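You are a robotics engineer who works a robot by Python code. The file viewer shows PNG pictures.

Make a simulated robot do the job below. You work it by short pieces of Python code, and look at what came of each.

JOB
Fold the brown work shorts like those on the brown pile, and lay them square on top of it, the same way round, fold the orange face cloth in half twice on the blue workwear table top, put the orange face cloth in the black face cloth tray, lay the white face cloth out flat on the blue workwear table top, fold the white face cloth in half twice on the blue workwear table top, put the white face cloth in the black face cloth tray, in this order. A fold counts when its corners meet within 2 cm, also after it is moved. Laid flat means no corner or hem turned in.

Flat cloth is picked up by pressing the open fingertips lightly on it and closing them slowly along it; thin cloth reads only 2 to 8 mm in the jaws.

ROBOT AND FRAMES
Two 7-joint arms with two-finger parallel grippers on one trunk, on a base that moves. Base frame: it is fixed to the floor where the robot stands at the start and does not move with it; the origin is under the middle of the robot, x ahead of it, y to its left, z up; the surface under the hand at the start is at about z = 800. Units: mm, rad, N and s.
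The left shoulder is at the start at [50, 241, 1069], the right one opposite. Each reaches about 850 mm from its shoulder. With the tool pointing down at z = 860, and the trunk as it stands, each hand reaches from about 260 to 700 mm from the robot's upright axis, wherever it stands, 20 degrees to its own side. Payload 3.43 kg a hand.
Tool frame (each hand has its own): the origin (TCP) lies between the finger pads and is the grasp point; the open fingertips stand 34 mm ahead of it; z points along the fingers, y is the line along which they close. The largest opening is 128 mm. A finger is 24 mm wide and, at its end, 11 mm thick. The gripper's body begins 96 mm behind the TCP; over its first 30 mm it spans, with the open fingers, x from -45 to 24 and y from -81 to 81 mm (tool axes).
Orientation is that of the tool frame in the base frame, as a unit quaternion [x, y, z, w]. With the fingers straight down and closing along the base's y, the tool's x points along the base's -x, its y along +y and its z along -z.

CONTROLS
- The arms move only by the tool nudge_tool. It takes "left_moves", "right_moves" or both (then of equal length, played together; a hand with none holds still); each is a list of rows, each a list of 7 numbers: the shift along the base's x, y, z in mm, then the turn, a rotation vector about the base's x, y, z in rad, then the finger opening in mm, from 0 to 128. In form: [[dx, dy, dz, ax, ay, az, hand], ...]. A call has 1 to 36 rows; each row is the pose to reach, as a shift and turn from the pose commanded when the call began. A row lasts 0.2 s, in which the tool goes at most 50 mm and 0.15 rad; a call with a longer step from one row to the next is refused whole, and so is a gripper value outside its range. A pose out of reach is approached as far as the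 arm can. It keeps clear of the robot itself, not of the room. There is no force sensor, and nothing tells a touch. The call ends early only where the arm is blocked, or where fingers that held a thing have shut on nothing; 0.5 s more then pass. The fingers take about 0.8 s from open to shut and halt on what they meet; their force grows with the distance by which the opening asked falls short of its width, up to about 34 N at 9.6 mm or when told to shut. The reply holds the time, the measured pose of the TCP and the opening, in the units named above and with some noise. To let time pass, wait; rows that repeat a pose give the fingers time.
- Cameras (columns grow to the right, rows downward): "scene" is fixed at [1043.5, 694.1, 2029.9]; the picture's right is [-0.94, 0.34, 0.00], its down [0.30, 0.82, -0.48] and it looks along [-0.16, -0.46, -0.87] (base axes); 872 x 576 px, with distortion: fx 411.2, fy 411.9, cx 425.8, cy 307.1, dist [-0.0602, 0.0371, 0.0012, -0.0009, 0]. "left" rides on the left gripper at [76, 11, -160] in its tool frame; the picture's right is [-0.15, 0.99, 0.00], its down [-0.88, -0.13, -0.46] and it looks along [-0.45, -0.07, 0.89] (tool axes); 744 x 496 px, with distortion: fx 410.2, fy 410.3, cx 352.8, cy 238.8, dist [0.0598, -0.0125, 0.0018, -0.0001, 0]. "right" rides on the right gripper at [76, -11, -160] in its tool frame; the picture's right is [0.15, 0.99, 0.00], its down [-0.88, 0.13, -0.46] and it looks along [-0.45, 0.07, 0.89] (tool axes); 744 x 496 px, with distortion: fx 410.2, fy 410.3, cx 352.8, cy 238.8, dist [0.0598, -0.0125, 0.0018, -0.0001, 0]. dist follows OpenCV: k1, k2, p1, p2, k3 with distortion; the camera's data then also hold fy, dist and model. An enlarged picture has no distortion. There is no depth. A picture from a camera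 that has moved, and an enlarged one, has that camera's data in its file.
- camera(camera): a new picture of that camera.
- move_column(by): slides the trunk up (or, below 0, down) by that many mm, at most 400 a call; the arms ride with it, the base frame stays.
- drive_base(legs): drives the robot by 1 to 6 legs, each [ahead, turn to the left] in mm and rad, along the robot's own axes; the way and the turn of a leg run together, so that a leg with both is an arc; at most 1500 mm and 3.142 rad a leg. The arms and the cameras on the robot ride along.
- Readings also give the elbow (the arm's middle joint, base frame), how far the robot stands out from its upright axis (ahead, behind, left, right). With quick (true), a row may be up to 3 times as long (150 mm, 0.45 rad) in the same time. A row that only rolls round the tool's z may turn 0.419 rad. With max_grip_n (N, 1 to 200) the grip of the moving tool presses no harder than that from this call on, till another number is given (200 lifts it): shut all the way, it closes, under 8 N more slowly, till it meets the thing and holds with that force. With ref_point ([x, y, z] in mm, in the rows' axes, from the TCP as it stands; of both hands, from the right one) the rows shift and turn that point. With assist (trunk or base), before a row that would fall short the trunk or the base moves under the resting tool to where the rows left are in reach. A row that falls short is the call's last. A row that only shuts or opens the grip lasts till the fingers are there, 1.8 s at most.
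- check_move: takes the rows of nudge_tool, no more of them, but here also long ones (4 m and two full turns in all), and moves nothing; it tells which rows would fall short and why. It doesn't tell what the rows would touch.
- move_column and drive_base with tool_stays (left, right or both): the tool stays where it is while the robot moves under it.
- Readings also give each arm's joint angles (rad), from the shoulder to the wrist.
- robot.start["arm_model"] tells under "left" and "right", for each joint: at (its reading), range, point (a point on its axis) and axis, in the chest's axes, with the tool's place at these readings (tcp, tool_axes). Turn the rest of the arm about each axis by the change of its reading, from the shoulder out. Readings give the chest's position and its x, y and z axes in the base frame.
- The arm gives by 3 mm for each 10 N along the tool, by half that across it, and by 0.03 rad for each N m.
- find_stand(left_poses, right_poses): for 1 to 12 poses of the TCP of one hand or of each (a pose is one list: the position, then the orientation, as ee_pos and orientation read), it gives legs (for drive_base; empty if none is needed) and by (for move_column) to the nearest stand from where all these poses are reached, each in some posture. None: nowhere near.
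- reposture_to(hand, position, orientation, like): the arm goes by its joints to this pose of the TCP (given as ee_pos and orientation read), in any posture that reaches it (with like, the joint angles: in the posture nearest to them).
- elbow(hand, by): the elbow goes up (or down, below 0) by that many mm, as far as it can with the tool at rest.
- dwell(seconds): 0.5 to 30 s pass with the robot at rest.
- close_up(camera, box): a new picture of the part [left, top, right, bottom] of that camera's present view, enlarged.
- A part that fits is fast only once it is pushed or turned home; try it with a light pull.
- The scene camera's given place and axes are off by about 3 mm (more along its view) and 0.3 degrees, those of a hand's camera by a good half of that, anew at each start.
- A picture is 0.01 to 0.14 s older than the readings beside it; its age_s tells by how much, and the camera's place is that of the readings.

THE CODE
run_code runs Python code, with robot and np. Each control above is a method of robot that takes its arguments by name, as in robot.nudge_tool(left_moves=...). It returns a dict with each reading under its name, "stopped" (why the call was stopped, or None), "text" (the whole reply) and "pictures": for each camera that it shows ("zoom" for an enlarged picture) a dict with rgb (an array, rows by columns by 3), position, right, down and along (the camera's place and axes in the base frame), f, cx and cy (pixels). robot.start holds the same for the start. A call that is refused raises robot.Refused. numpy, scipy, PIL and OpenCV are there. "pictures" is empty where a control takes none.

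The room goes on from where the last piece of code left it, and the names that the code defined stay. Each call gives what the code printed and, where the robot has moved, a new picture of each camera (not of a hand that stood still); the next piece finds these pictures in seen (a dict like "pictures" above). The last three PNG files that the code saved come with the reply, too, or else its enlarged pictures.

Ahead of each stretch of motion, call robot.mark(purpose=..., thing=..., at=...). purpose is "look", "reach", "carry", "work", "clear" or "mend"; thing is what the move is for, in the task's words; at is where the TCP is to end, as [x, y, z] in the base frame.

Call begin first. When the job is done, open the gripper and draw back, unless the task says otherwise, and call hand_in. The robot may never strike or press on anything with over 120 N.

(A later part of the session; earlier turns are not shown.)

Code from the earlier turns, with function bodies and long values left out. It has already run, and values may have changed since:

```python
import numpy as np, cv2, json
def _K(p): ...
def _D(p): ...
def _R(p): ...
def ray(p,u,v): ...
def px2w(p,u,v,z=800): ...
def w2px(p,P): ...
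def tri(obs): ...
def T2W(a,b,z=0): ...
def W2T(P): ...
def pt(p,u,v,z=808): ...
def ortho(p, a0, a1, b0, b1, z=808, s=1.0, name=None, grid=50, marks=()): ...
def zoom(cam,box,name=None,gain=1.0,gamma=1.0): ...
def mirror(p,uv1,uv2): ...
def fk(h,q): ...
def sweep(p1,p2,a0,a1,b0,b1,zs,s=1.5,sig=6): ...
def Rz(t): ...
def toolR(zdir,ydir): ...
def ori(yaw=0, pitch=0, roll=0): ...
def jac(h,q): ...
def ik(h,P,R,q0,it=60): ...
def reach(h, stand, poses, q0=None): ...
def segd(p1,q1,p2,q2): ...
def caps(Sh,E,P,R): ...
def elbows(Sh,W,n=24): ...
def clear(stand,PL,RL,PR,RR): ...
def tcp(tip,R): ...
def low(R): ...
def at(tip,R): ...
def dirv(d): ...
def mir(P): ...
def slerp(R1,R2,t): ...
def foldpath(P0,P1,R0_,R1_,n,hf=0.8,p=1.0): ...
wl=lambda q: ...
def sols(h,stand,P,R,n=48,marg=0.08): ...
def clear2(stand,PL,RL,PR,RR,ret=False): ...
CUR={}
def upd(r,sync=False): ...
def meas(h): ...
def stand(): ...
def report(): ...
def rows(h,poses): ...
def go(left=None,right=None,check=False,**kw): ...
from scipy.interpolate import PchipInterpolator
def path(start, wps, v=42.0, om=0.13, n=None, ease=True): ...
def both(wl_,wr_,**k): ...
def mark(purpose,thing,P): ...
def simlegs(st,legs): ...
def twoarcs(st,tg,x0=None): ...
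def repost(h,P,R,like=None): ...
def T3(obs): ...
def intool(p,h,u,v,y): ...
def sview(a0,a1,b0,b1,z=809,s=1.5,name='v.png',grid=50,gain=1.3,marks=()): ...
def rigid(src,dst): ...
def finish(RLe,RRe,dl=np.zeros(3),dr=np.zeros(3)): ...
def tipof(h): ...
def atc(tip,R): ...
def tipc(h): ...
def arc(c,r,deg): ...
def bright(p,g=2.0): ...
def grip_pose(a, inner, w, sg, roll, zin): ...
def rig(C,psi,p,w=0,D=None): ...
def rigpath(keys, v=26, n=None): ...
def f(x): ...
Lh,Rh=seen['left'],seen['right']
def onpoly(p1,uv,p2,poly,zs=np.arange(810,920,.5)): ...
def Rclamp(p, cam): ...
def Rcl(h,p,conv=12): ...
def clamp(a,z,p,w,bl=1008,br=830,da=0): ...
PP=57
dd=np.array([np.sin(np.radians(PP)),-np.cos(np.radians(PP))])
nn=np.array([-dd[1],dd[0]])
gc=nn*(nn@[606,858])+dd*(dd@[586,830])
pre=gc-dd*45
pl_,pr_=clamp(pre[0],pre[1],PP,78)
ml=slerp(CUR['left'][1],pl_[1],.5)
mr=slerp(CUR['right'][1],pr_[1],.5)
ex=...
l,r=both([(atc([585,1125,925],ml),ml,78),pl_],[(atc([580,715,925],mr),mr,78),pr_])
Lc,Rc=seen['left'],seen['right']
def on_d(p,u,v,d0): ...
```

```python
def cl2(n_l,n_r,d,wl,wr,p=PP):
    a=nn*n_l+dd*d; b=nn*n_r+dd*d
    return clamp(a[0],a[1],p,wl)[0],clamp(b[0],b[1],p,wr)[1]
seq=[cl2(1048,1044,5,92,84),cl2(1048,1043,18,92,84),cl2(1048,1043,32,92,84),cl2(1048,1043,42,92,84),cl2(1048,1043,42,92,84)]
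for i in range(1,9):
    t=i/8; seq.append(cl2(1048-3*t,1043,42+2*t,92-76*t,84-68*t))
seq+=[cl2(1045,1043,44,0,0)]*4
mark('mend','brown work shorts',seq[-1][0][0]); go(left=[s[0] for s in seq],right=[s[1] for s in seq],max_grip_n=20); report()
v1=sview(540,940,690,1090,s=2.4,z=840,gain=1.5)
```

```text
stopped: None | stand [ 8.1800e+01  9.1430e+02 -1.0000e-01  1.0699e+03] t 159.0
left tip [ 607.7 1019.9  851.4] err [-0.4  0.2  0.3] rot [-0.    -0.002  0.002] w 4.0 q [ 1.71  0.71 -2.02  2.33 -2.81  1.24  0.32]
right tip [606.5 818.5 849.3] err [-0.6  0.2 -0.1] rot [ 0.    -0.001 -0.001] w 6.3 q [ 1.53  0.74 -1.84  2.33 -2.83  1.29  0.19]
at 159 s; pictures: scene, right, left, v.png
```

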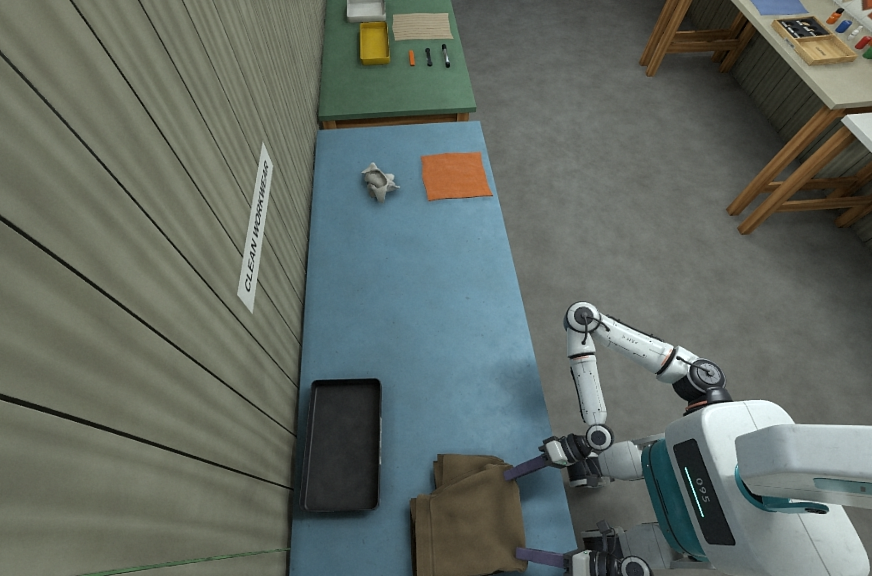

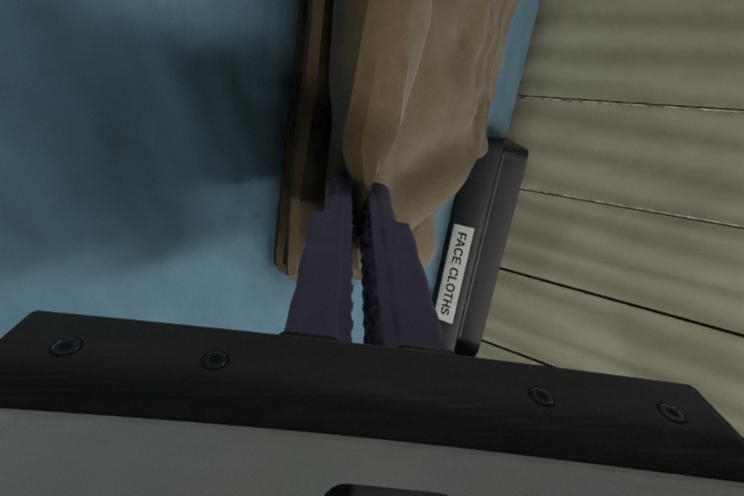

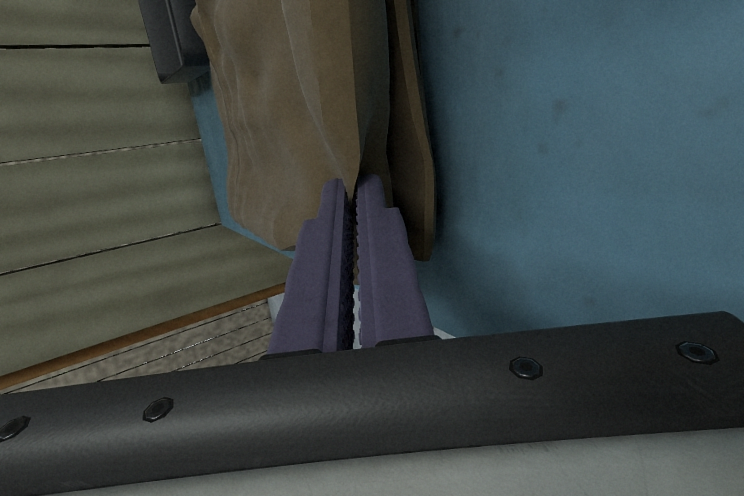

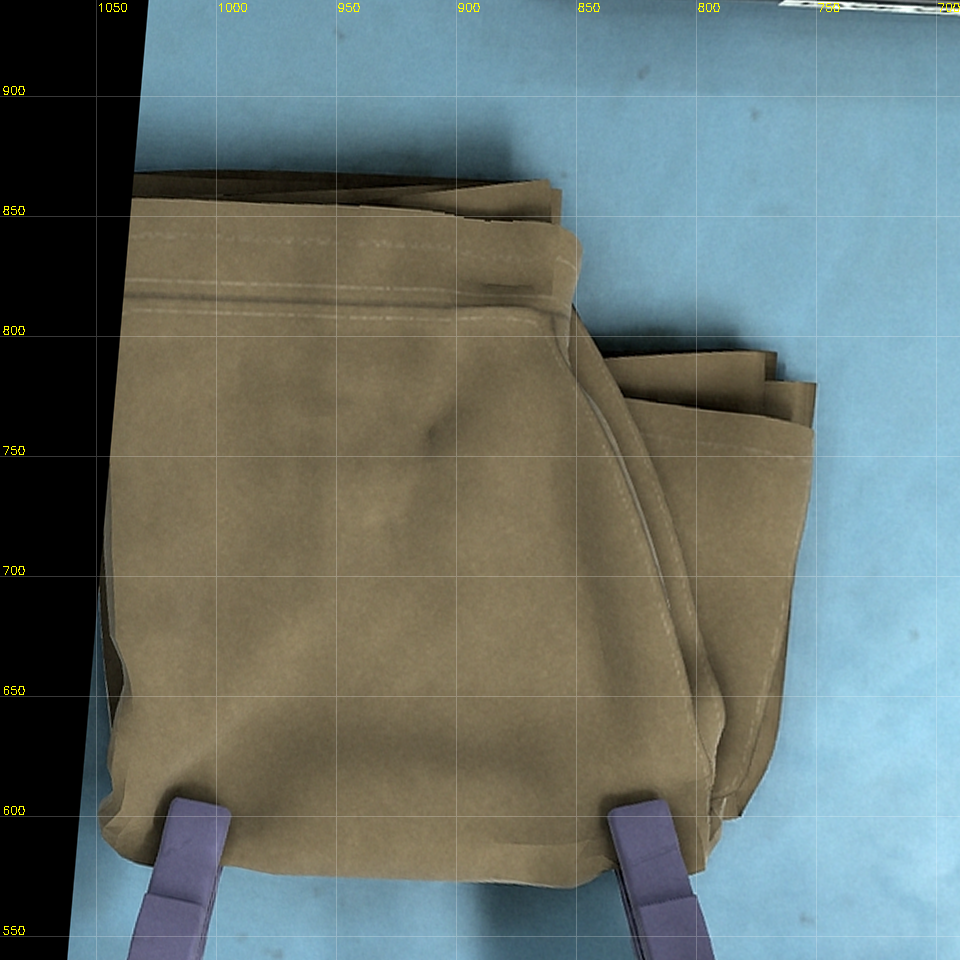

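```python
print(tipc('left'),tipc('right'))
seq=[clamp(a,z,PP,0,bl=1008+s,br=830-s) for a,z,s in [(609,849,1),(614,847,2),(620,846,3),(626,845,3),(632,845,3)]]
mark('mend','brown work shorts',seq[-1][0][0]); go(left=[s[0] for s in seq],right=[s[1] for s in seq]); report()
v1=sview(540,940,690,1090,s=2.4,z=840,gain=1.5)
```

```text
[ 606.04929658 1008.          852.44662596] [604.96001851 830.         850.76928483]
stopped: None | stand [ 8.1800e+01  9.1430e+02 -1.0000e-01  1.0699e+03] t 160.5
left tip [ 632.8 1022.2  844.7] err [-1.3 -0.6  1.1] rot [-0.002 -0.003 -0.001] w 3.8 q [ 1.7   0.71 -2.02  2.24 -2.82  1.15  0.29]
right tip [633.  816.4 844.8] err [-1.1  1.1  1.2] rot [ 0.003 -0.004  0.001] w 6.1 q [ 1.53  0.75 -1.83  2.24 -2.82  1.2   0.16]
at 161 s; pictures: scene, right, left, v.png
```

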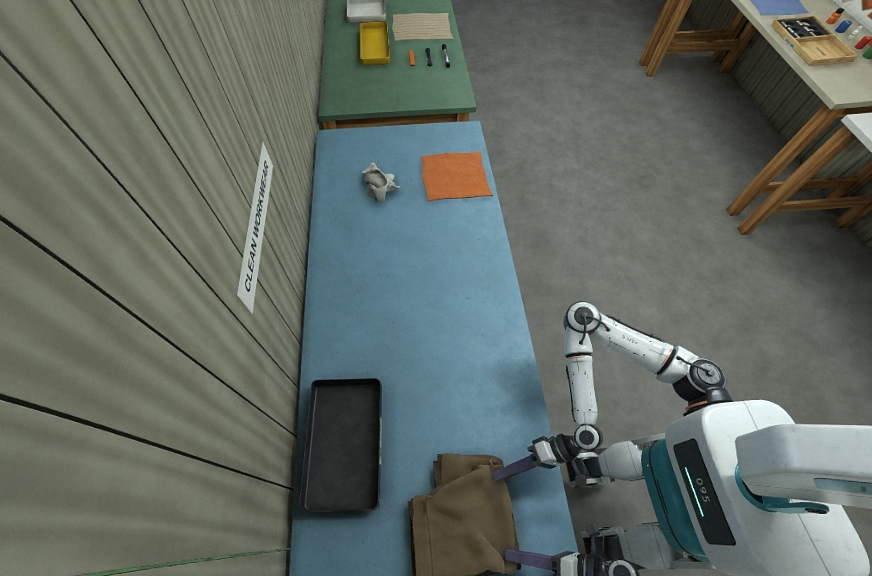

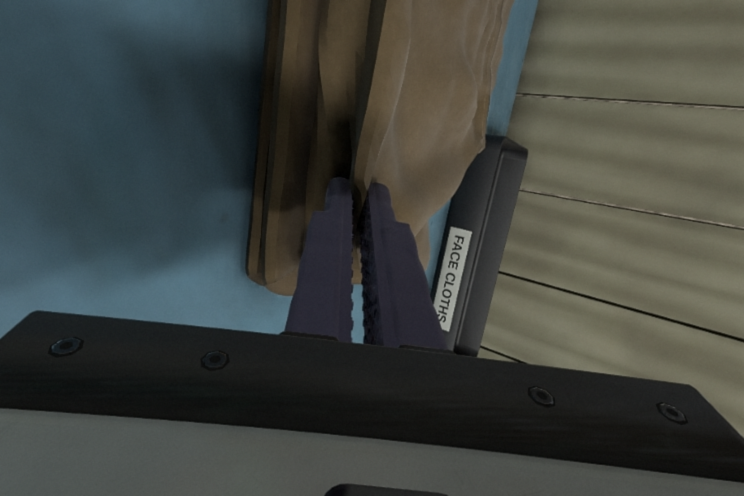

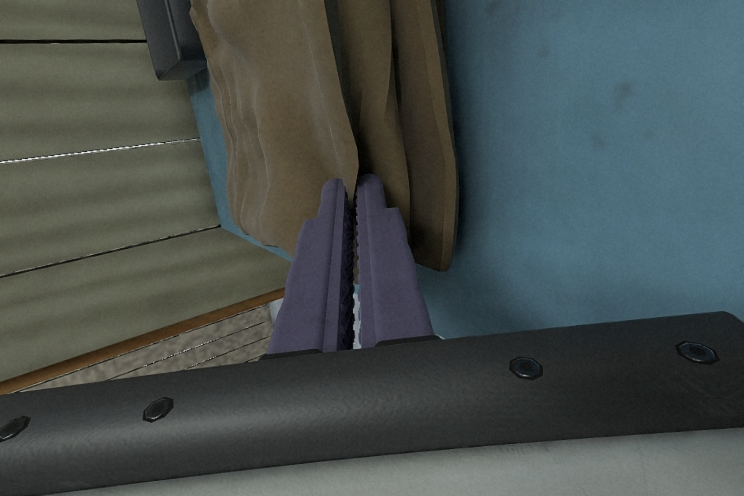

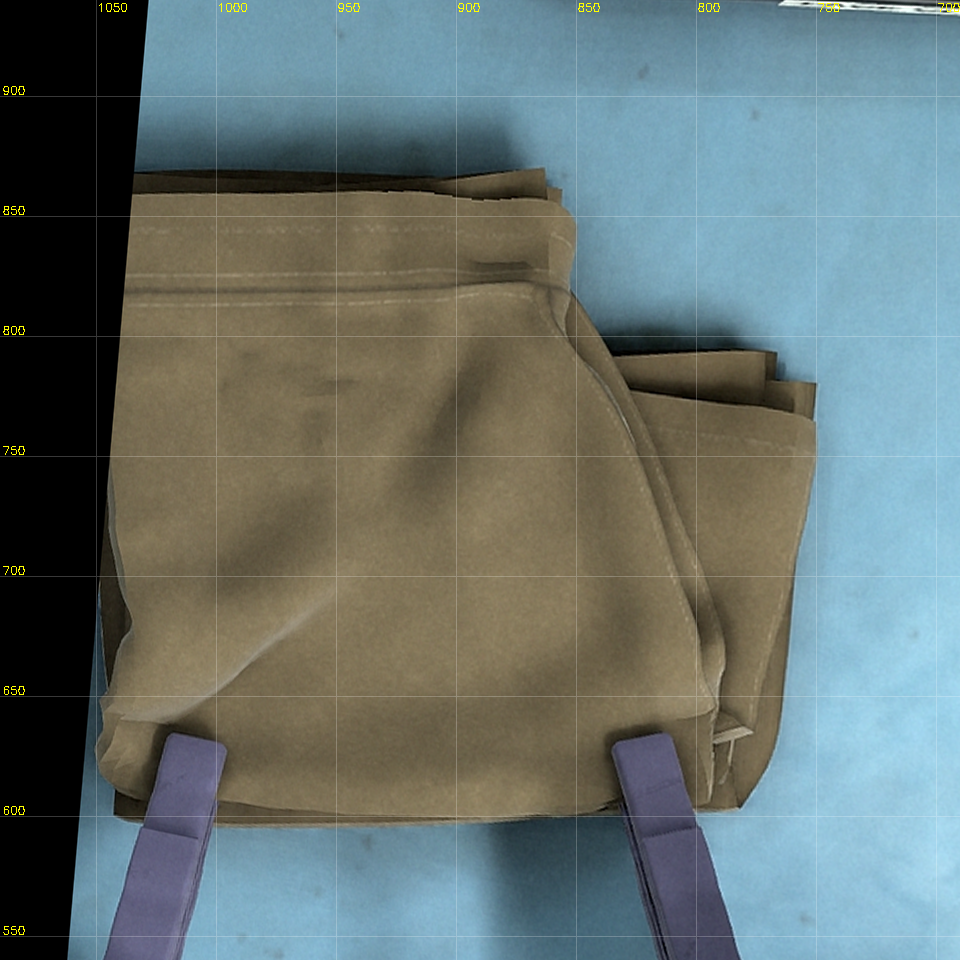

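```python
def clpath(keys,v=26,bl=1011,br=827):
    K=np.array(keys,float); d=np.linalg.norm(np.diff(K*[1,1,4,1],axis=0),axis=1); s=np.r_[0,np.cumsum(d)]
    f=PchipInterpolator(s,K); N=int(np.ceil(s[-1]/v)); t=np.arange(1,N+1)/N; u=.6*t+.4*t*t*(3-2*t)
    pp=[clamp(k[0],k[1],k[2],0,bl=bl+k[3],br=br+k[3]) for k in f(u*s[-1])]; return [p[0] for p in pp],[p[1] for p in pp]
up=[(632,845,57,0),(640,880,56,0),(710,965,54,2),(800,1065,52,4),(878,1105,52,5)]
dn=[(878,1105,52,5),(880,1072,52,5),(826,1006,52,5),(770,983,52,5),(700,925,53,3),(645,862,55,1)]
l,r=clpath(up,v=30,bl=1010,br=828); l2,r2=clpath(dn,v=24,bl=1010,br=828)
c=go(left=l+l2,right=r+r2,check=True); print(len(l),len(l2))
if 'every row' in c['text']:
    mark('mend','brown work shorts',l2[-1][0]); go(left=l,right=r,max_grip_n=24); report()
    za=zoom('scene',[350,420,560,576],'a.png',1.7,.9)
```

```text
every row is in reach
13 15
stopped: None | stand [ 8.1800e+01  9.1430e+02 -1.0000e-01  1.0668e+03] t 163.7
left tip [ 879.9 1026.5 1102.8] err [-0.  -0.2 -0.7] rot [ 0.001 -0.002 -0.004] w 3.8 q [ 1.98  0.23 -1.7   0.78 -1.57  0.94 -1.05]
right tip [ 879.9  821.8 1103.1] err [-0.1  0.6 -0.4] rot [0.003 0.001 0.003] w 6.1 q [ 1.91  0.2  -1.51  0.76 -1.73  1.02 -1.04]
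at 164 s; pictures: scene, right, left, a.png
```

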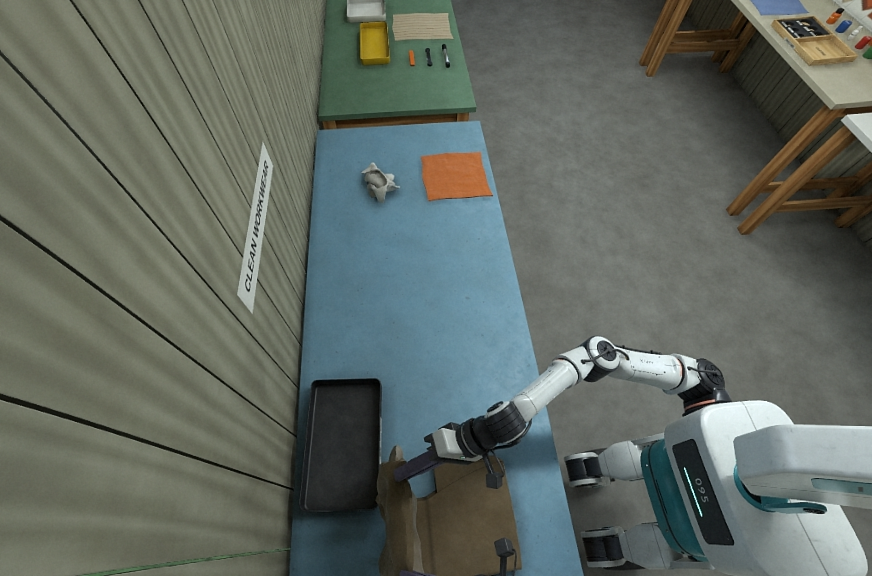

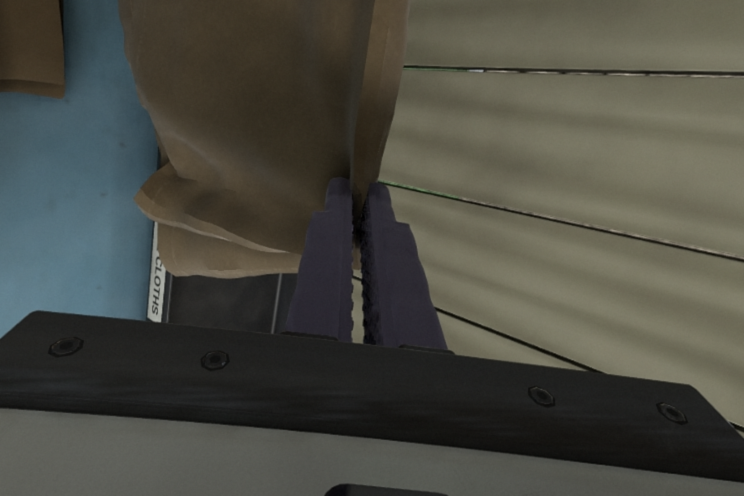

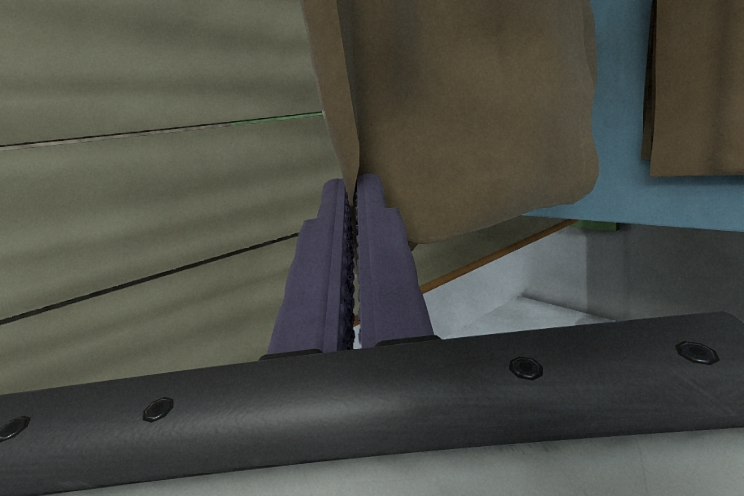

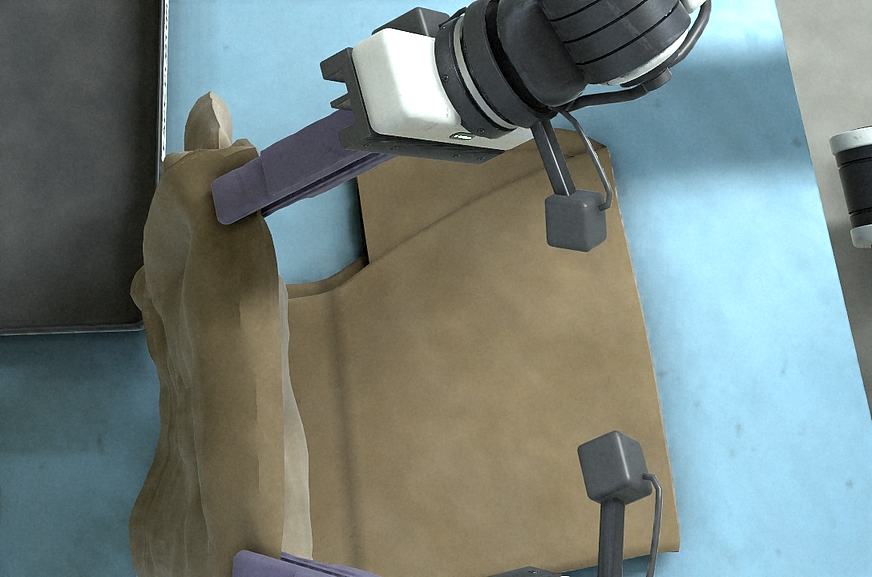

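```python
Lc,Rc=seen['left'],seen['right']
print('upper leg corner',T3([(za,212,93),(Rc,170,271)]))
print('bottom leg corner',T3([(za,245,141),(Rc,135,200)]))
print('waist',[pt(za,131,290,z) for z in (860,900)],[pt(za,131,530,z) for z in (860,900)])
print('pile',pt(za,608,147,828),pt(za,679,551,828))
zr=zoom('right',[110,120,320,300],'b.png',2.4,.85)
za2=zoom('scene',[365,435,425,485],'a.png',1.9,.85)
print('tray rim',T3([(Lh,456,59),(Rh,370,2)]) )
```

```text
upper leg corner (array([894.9, 732.3, 918.9]), array([0.3, 0.3]))
bottom leg corner (array([875.9, 776.3, 897.1]), array([12.8, 12.8]))
waist [array([962.6, 852.3, 860. ]), array([958. , 855.3, 900. ])] [array([965.6, 998.4, 860. ]), array([960.9, 996.4, 900. ])]
pile [598.  780.8 828. ] [ 595.7 1043.8  828. ]
tray rim (array([805.4, 864.3, 957.1]), array([35., 35.]))
at 167 s; pictures: b.png, a.png
```

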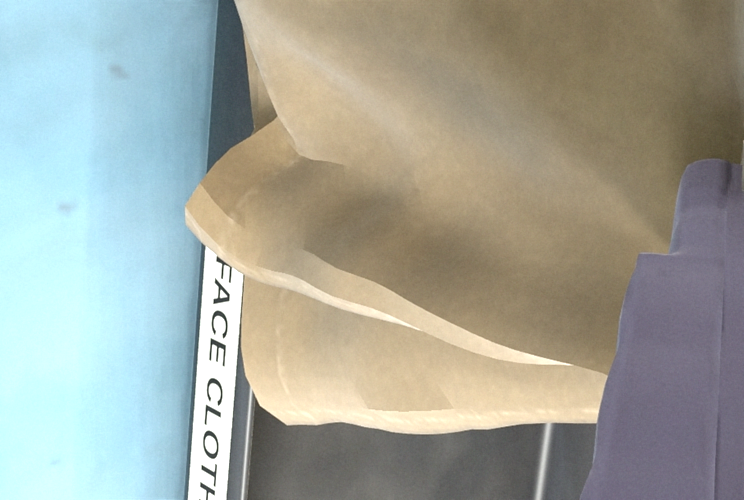

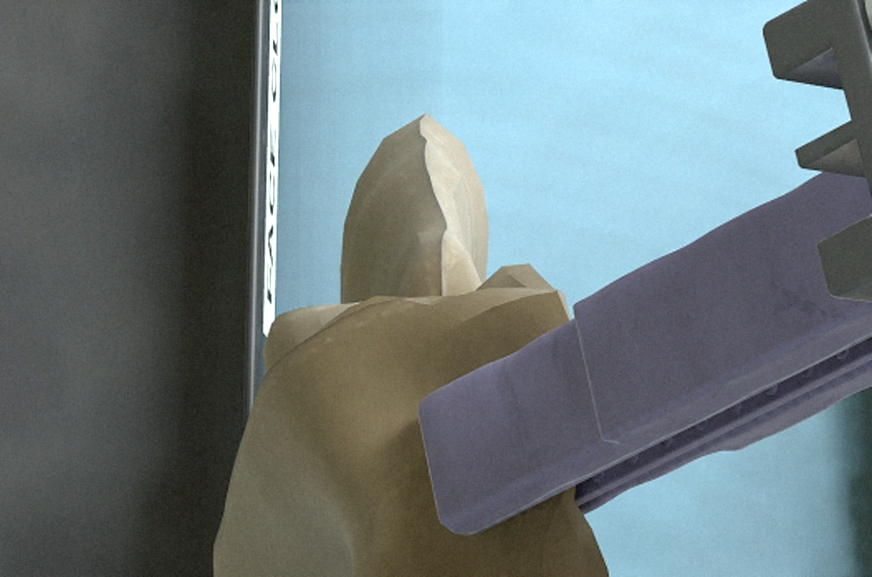

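```python
seq=[clamp(a,z,52,0,bl=1015+s,br=833-s) for a,z,s in [(872,1103,2),(860,1100,4),(850,1096,5),(845,1092,6)]]
go(left=[s[0] for s in seq],right=[s[1] for s in seq]); report()
zr=zoom('right',[110,120,320,300],'b.png',2.4,.85)
za2=zoom('scene',[375,435,435,485],'a.png',1.9,.85)
```

```text
stopped: None | stand [ 8.1900e+01  9.1440e+02 -1.0000e-01  1.0679e+03] t 168.3
left tip [ 846.3 1029.5 1090.7] err [-0.7 -3.2  0.2] rot [-0.006 -0.004 -0.01 ] w 3.8 q [ 2.02  0.38 -1.76  1.09 -1.63  0.91 -0.86]
right tip [ 846.   819.8 1090.8] err [-1.   4.5  0.3] rot [ 0.007 -0.003  0.012] w 6.1 q [ 1.91  0.35 -1.55  1.08 -1.8   1.02 -0.85]
at 169 s; pictures: scene, right, left, b.png, a.png
```

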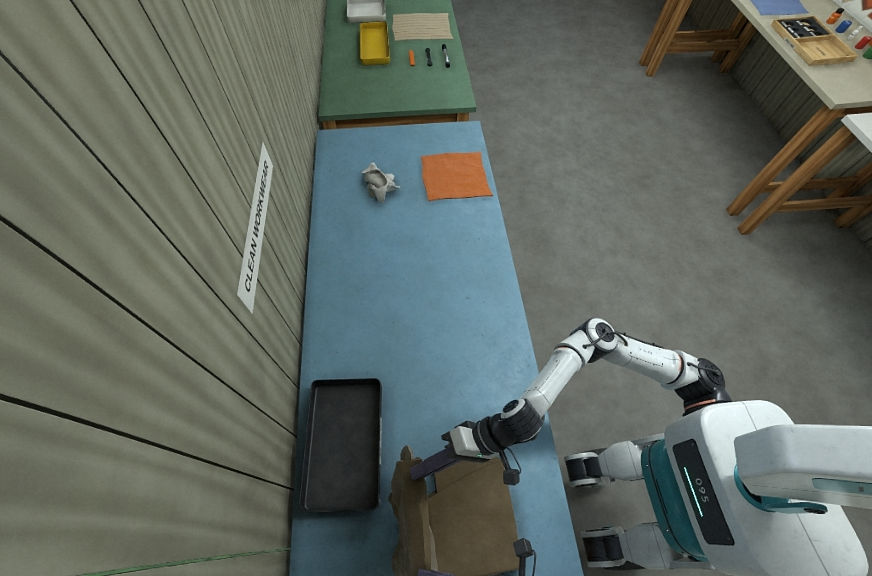

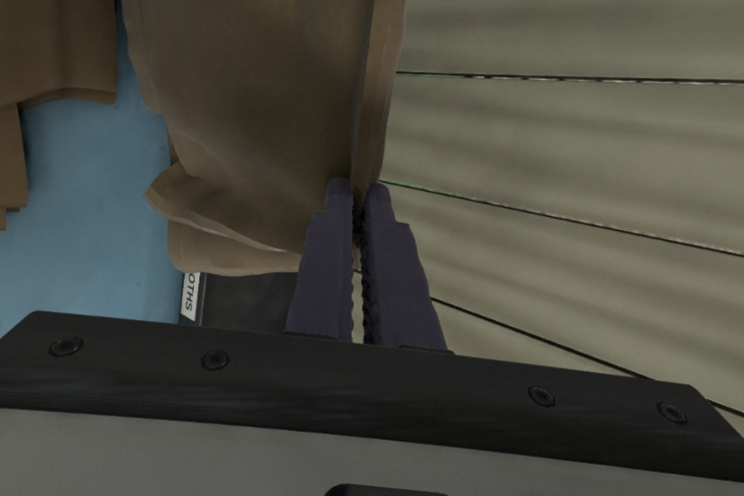

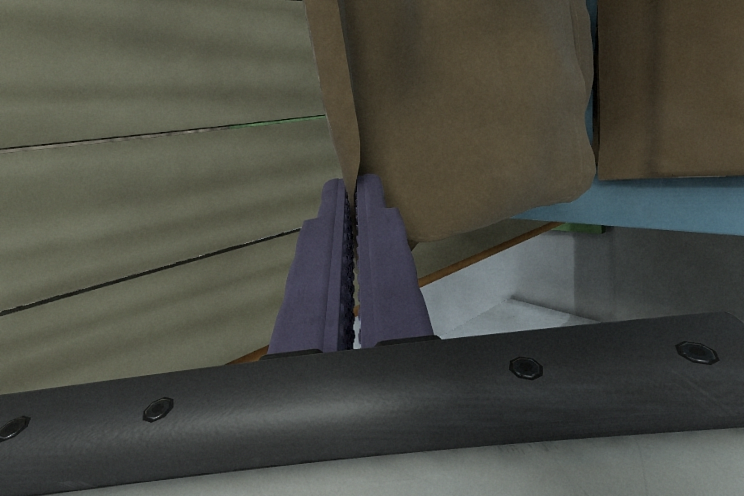

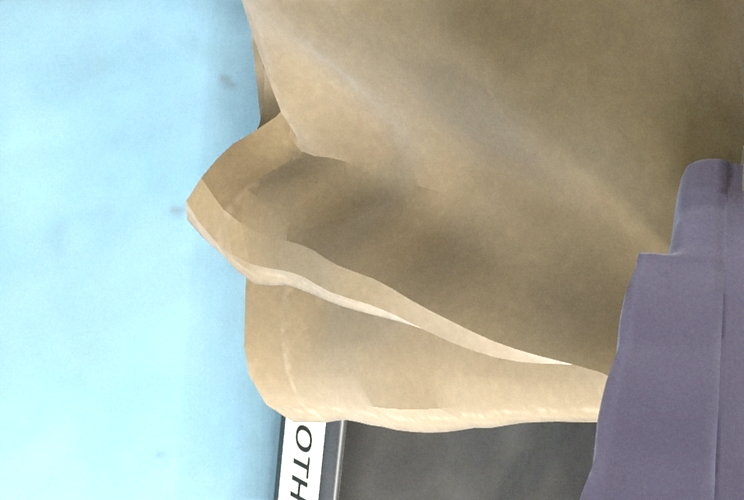

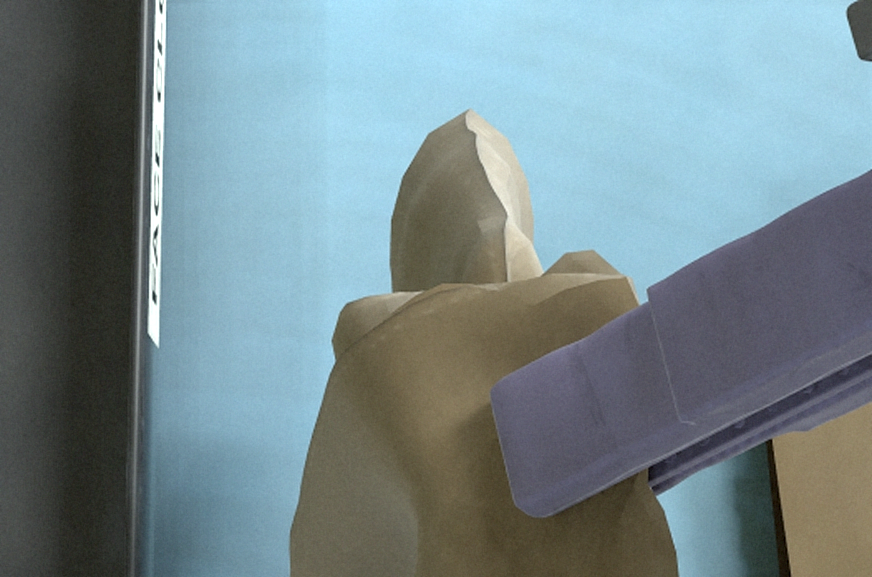

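```python
dn=[(845,1092,52,5),(842,1055,52,5),(815,1016,52,6),(768,992,52,7),(700,932,53,6),(644,862,55,4)]
l2,r2=clpath(dn,v=22,bl=1011,br=827)
mark('mend','brown work shorts',l2[-1][0]); go(left=l2,right=r2); report()
v1=sview(540,940,690,1090,s=2.4,z=840,gain=1.5)
```

```text
stopped: None | stand [ 8.1900e+01  9.1440e+02 -1.0000e-01  1.0674e+03] t 172.5
left tip [ 645.8 1027.2  861. ] err [-0.3  0.4  0.4] rot [-0.003  0.003 -0.002] w 3.8 q [ 1.78  0.73 -2.    2.2  -2.67  1.08  0.22]
right tip [645.3 819.5 860.8] err [-0.8  0.3  0.2] rot [ 0.004 -0.003 -0.   ] w 6.1 q [ 1.61  0.73 -1.81  2.19 -2.68  1.17  0.11]
at 172 s; pictures: scene, right, left, v.png
```

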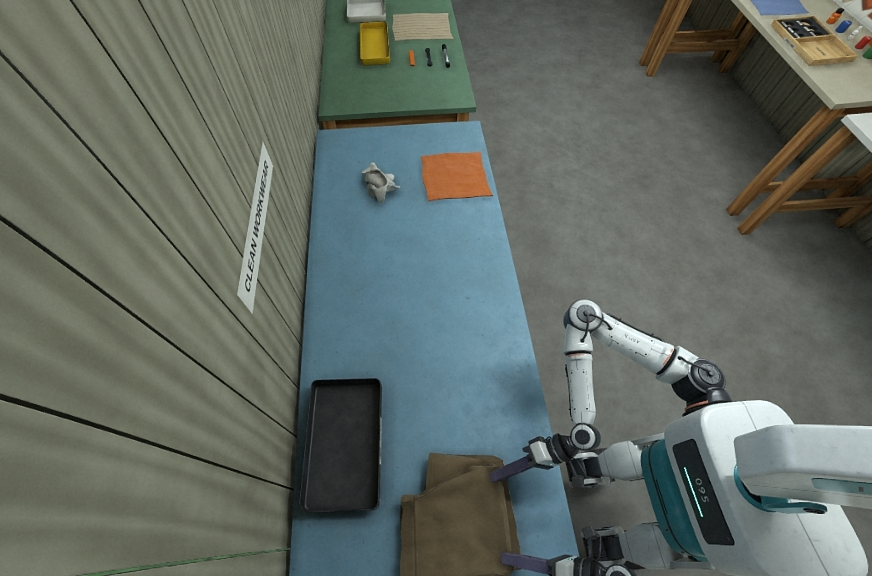

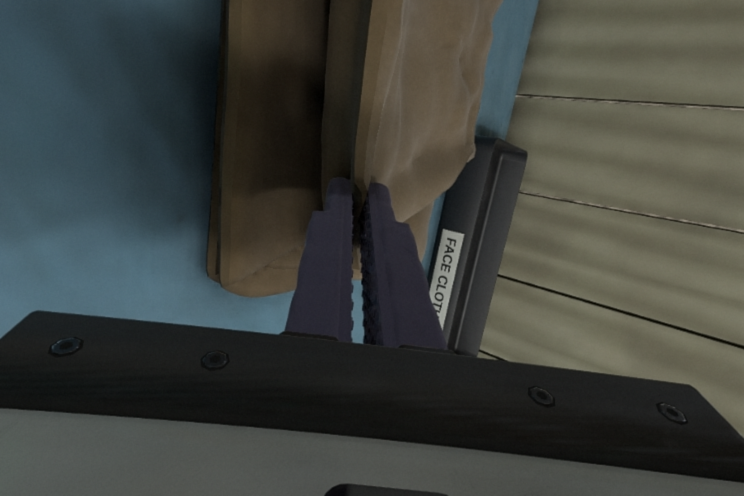

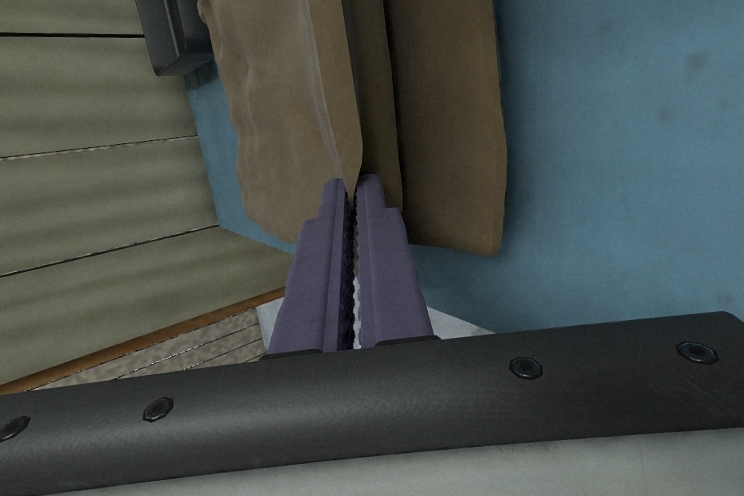

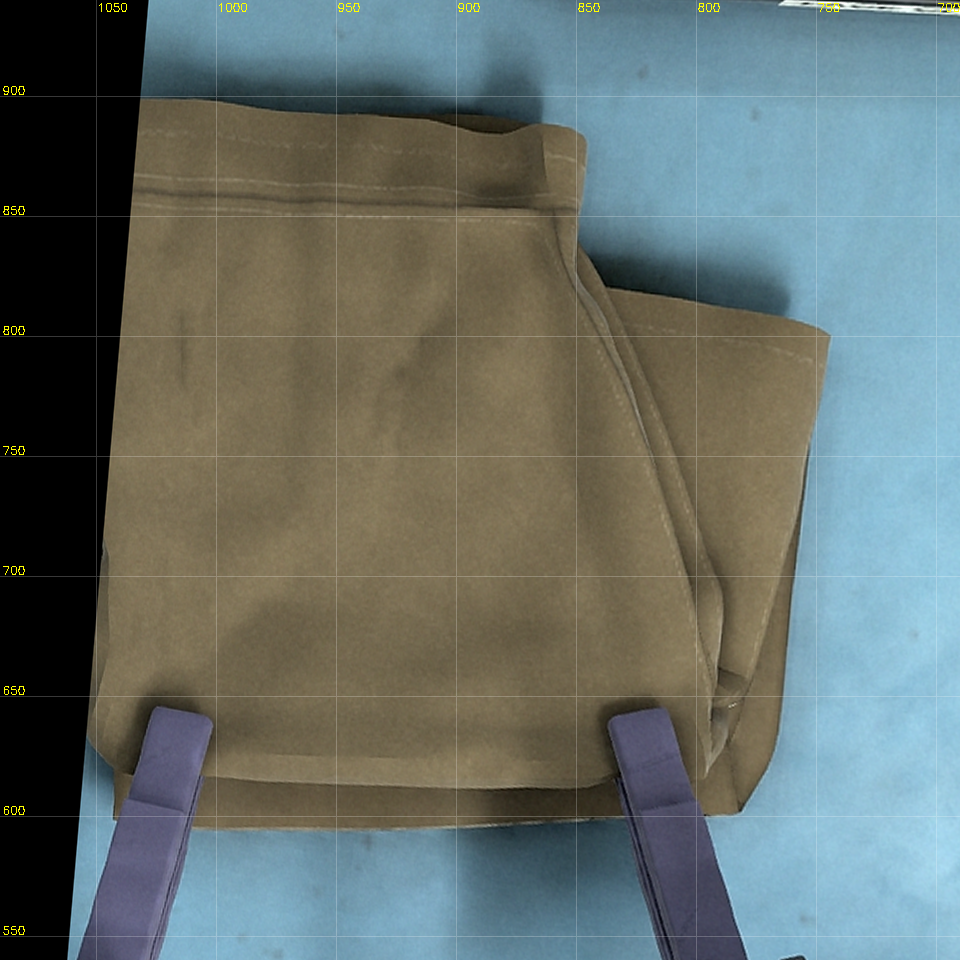

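```python
seq=[clamp(a,z,55,0,bl=1015+s,br=831+s) for a,z,s in [(640,860,0),(633,857,0),(626,854,0),(621,852,0),(618,851,0)]]
go(left=[s[0] for s in seq],right=[s[1] for s in seq]); report()
v1=sview(540,940,690,1090,s=2.4,z=840,gain=1.5)
```

```text
stopped: None | stand [ 8.1900e+01  9.1440e+02 -1.0000e-01  1.0681e+03] t 173.9
left tip [ 620.  1026.7  849.6] err [-0.  -0.1  0. ] rot [-0.003  0.003 -0.002] w 3.8 q [ 1.75  0.74 -2.02  2.29 -2.74  1.15  0.28]
right tip [620.5 819.2 849.3] err [ 0.4 -0.  -0.3] rot [ 0.005 -0.004  0.   ] w 6.1 q [ 1.57  0.74 -1.82  2.27 -2.75  1.23  0.16]
at 174 s; pictures: scene, right, left, v.png
```

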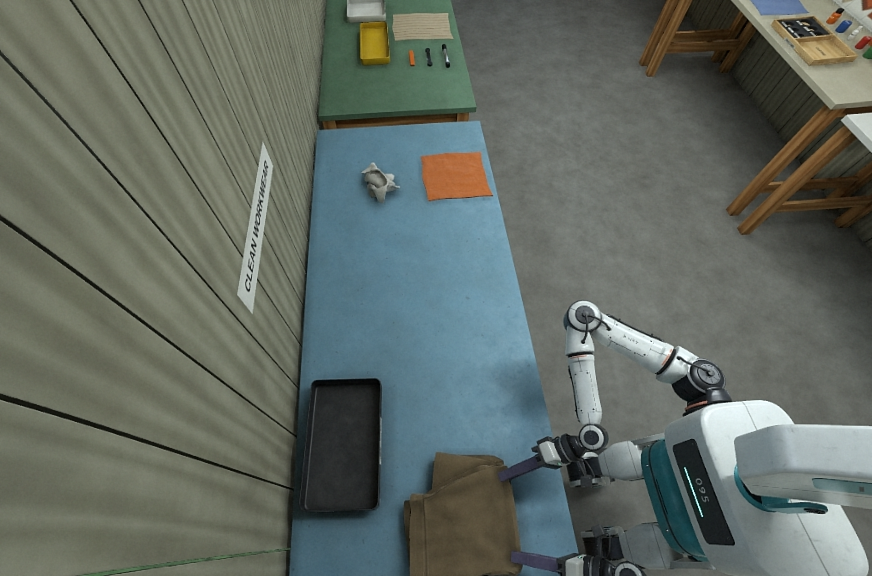

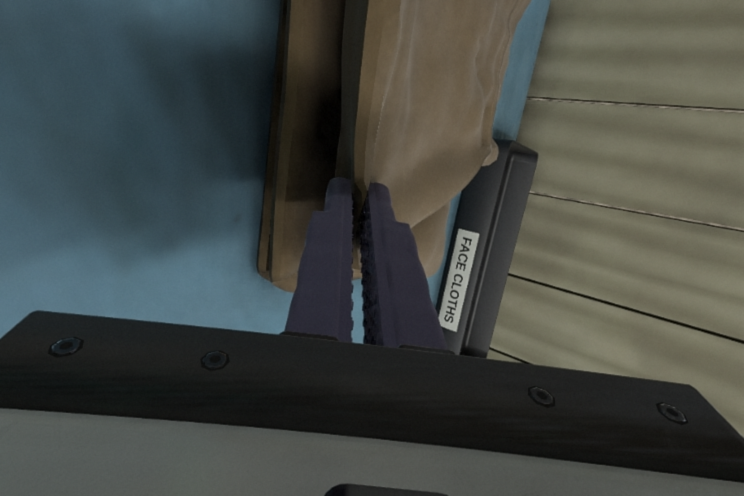

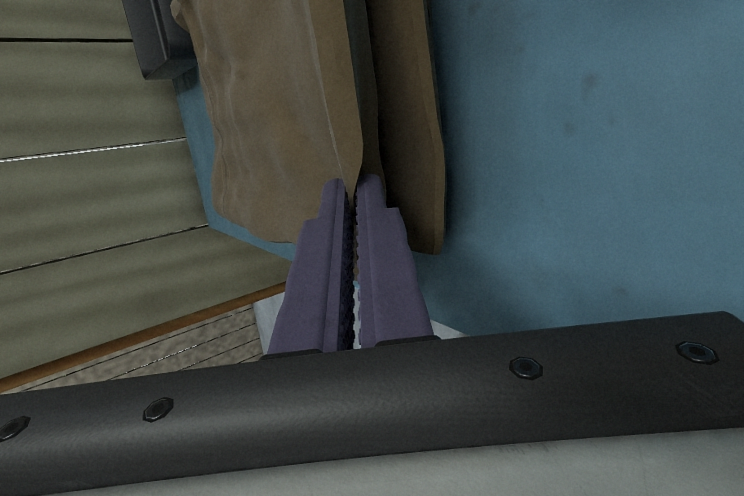

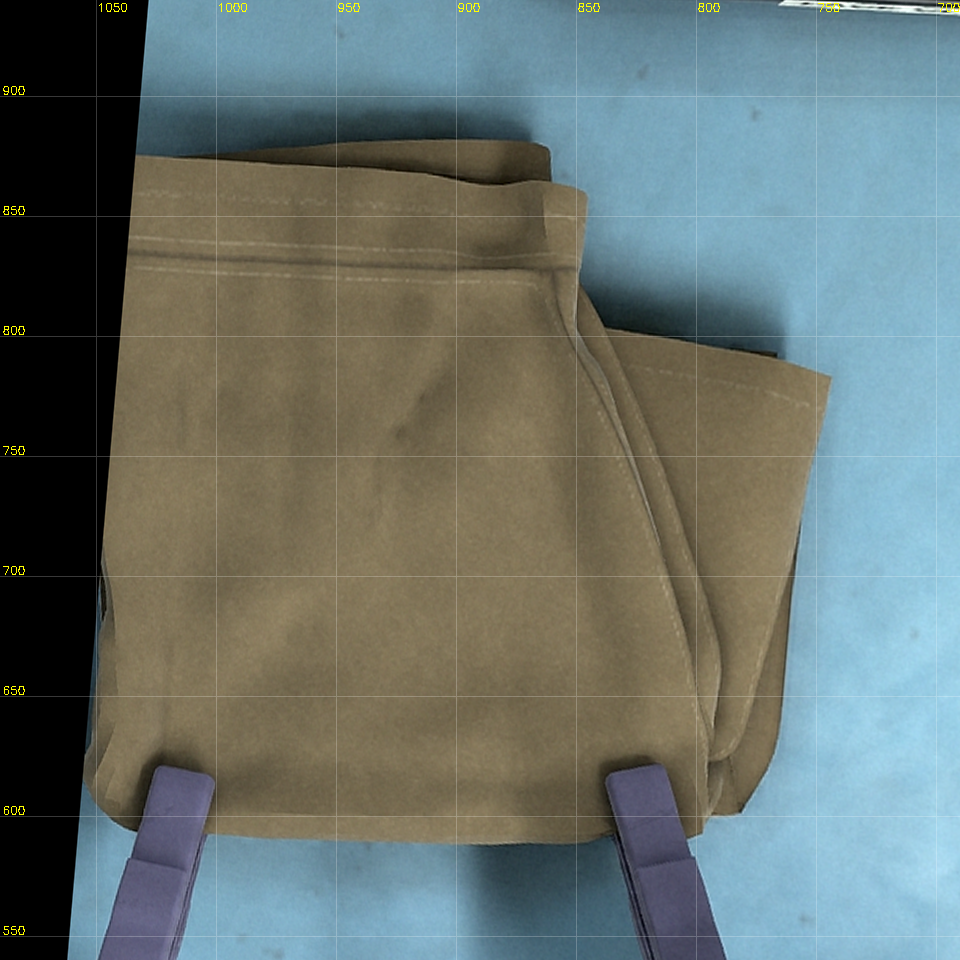

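```python
seq=[clamp(a,z,p,w,bl=1015,br=831) for a,z,p,w in [(615,851,55,0),(614,853,55,14),(613,855,55,26),(611,857,54,30),(598,865,52,32),(578,878,48,36),(560,900,43,44),(555,935,38,50)]]
c=go(left=[s[0] for s in seq],right=[s[1] for s in seq],check=True)
if 'every row' in c['text']:
    mark('clear','brown work shorts',seq[-1][0][0]); go(left=[s[0] for s in seq],right=[s[1] for s in seq]); report()
    v1=sview(540,940,690,1090,s=2.4,z=840,gain=1.5)
```

```text
every row is in reach
stopped: None | stand [ 8.1800e+01  9.1430e+02 -1.0000e-01  1.0678e+03] t 177.5
left tip [ 556.6 1026.6  932.6] err [ 0.1 -0.2 -0.4] rot [ 0.003 -0.002 -0.003] w 49.8 q [ 2.08  0.78 -1.82  2.31 -1.89  1.18 -0.01]
right tip [556.  819.4 933.4] err [-0.5  0.2  0.4] rot [-0.003 -0.002  0.003] w 49.6 q [ 1.86  0.76 -1.58  2.3  -1.94  1.34 -0.04]
at 178 s; pictures: scene, right, left, v.png
```

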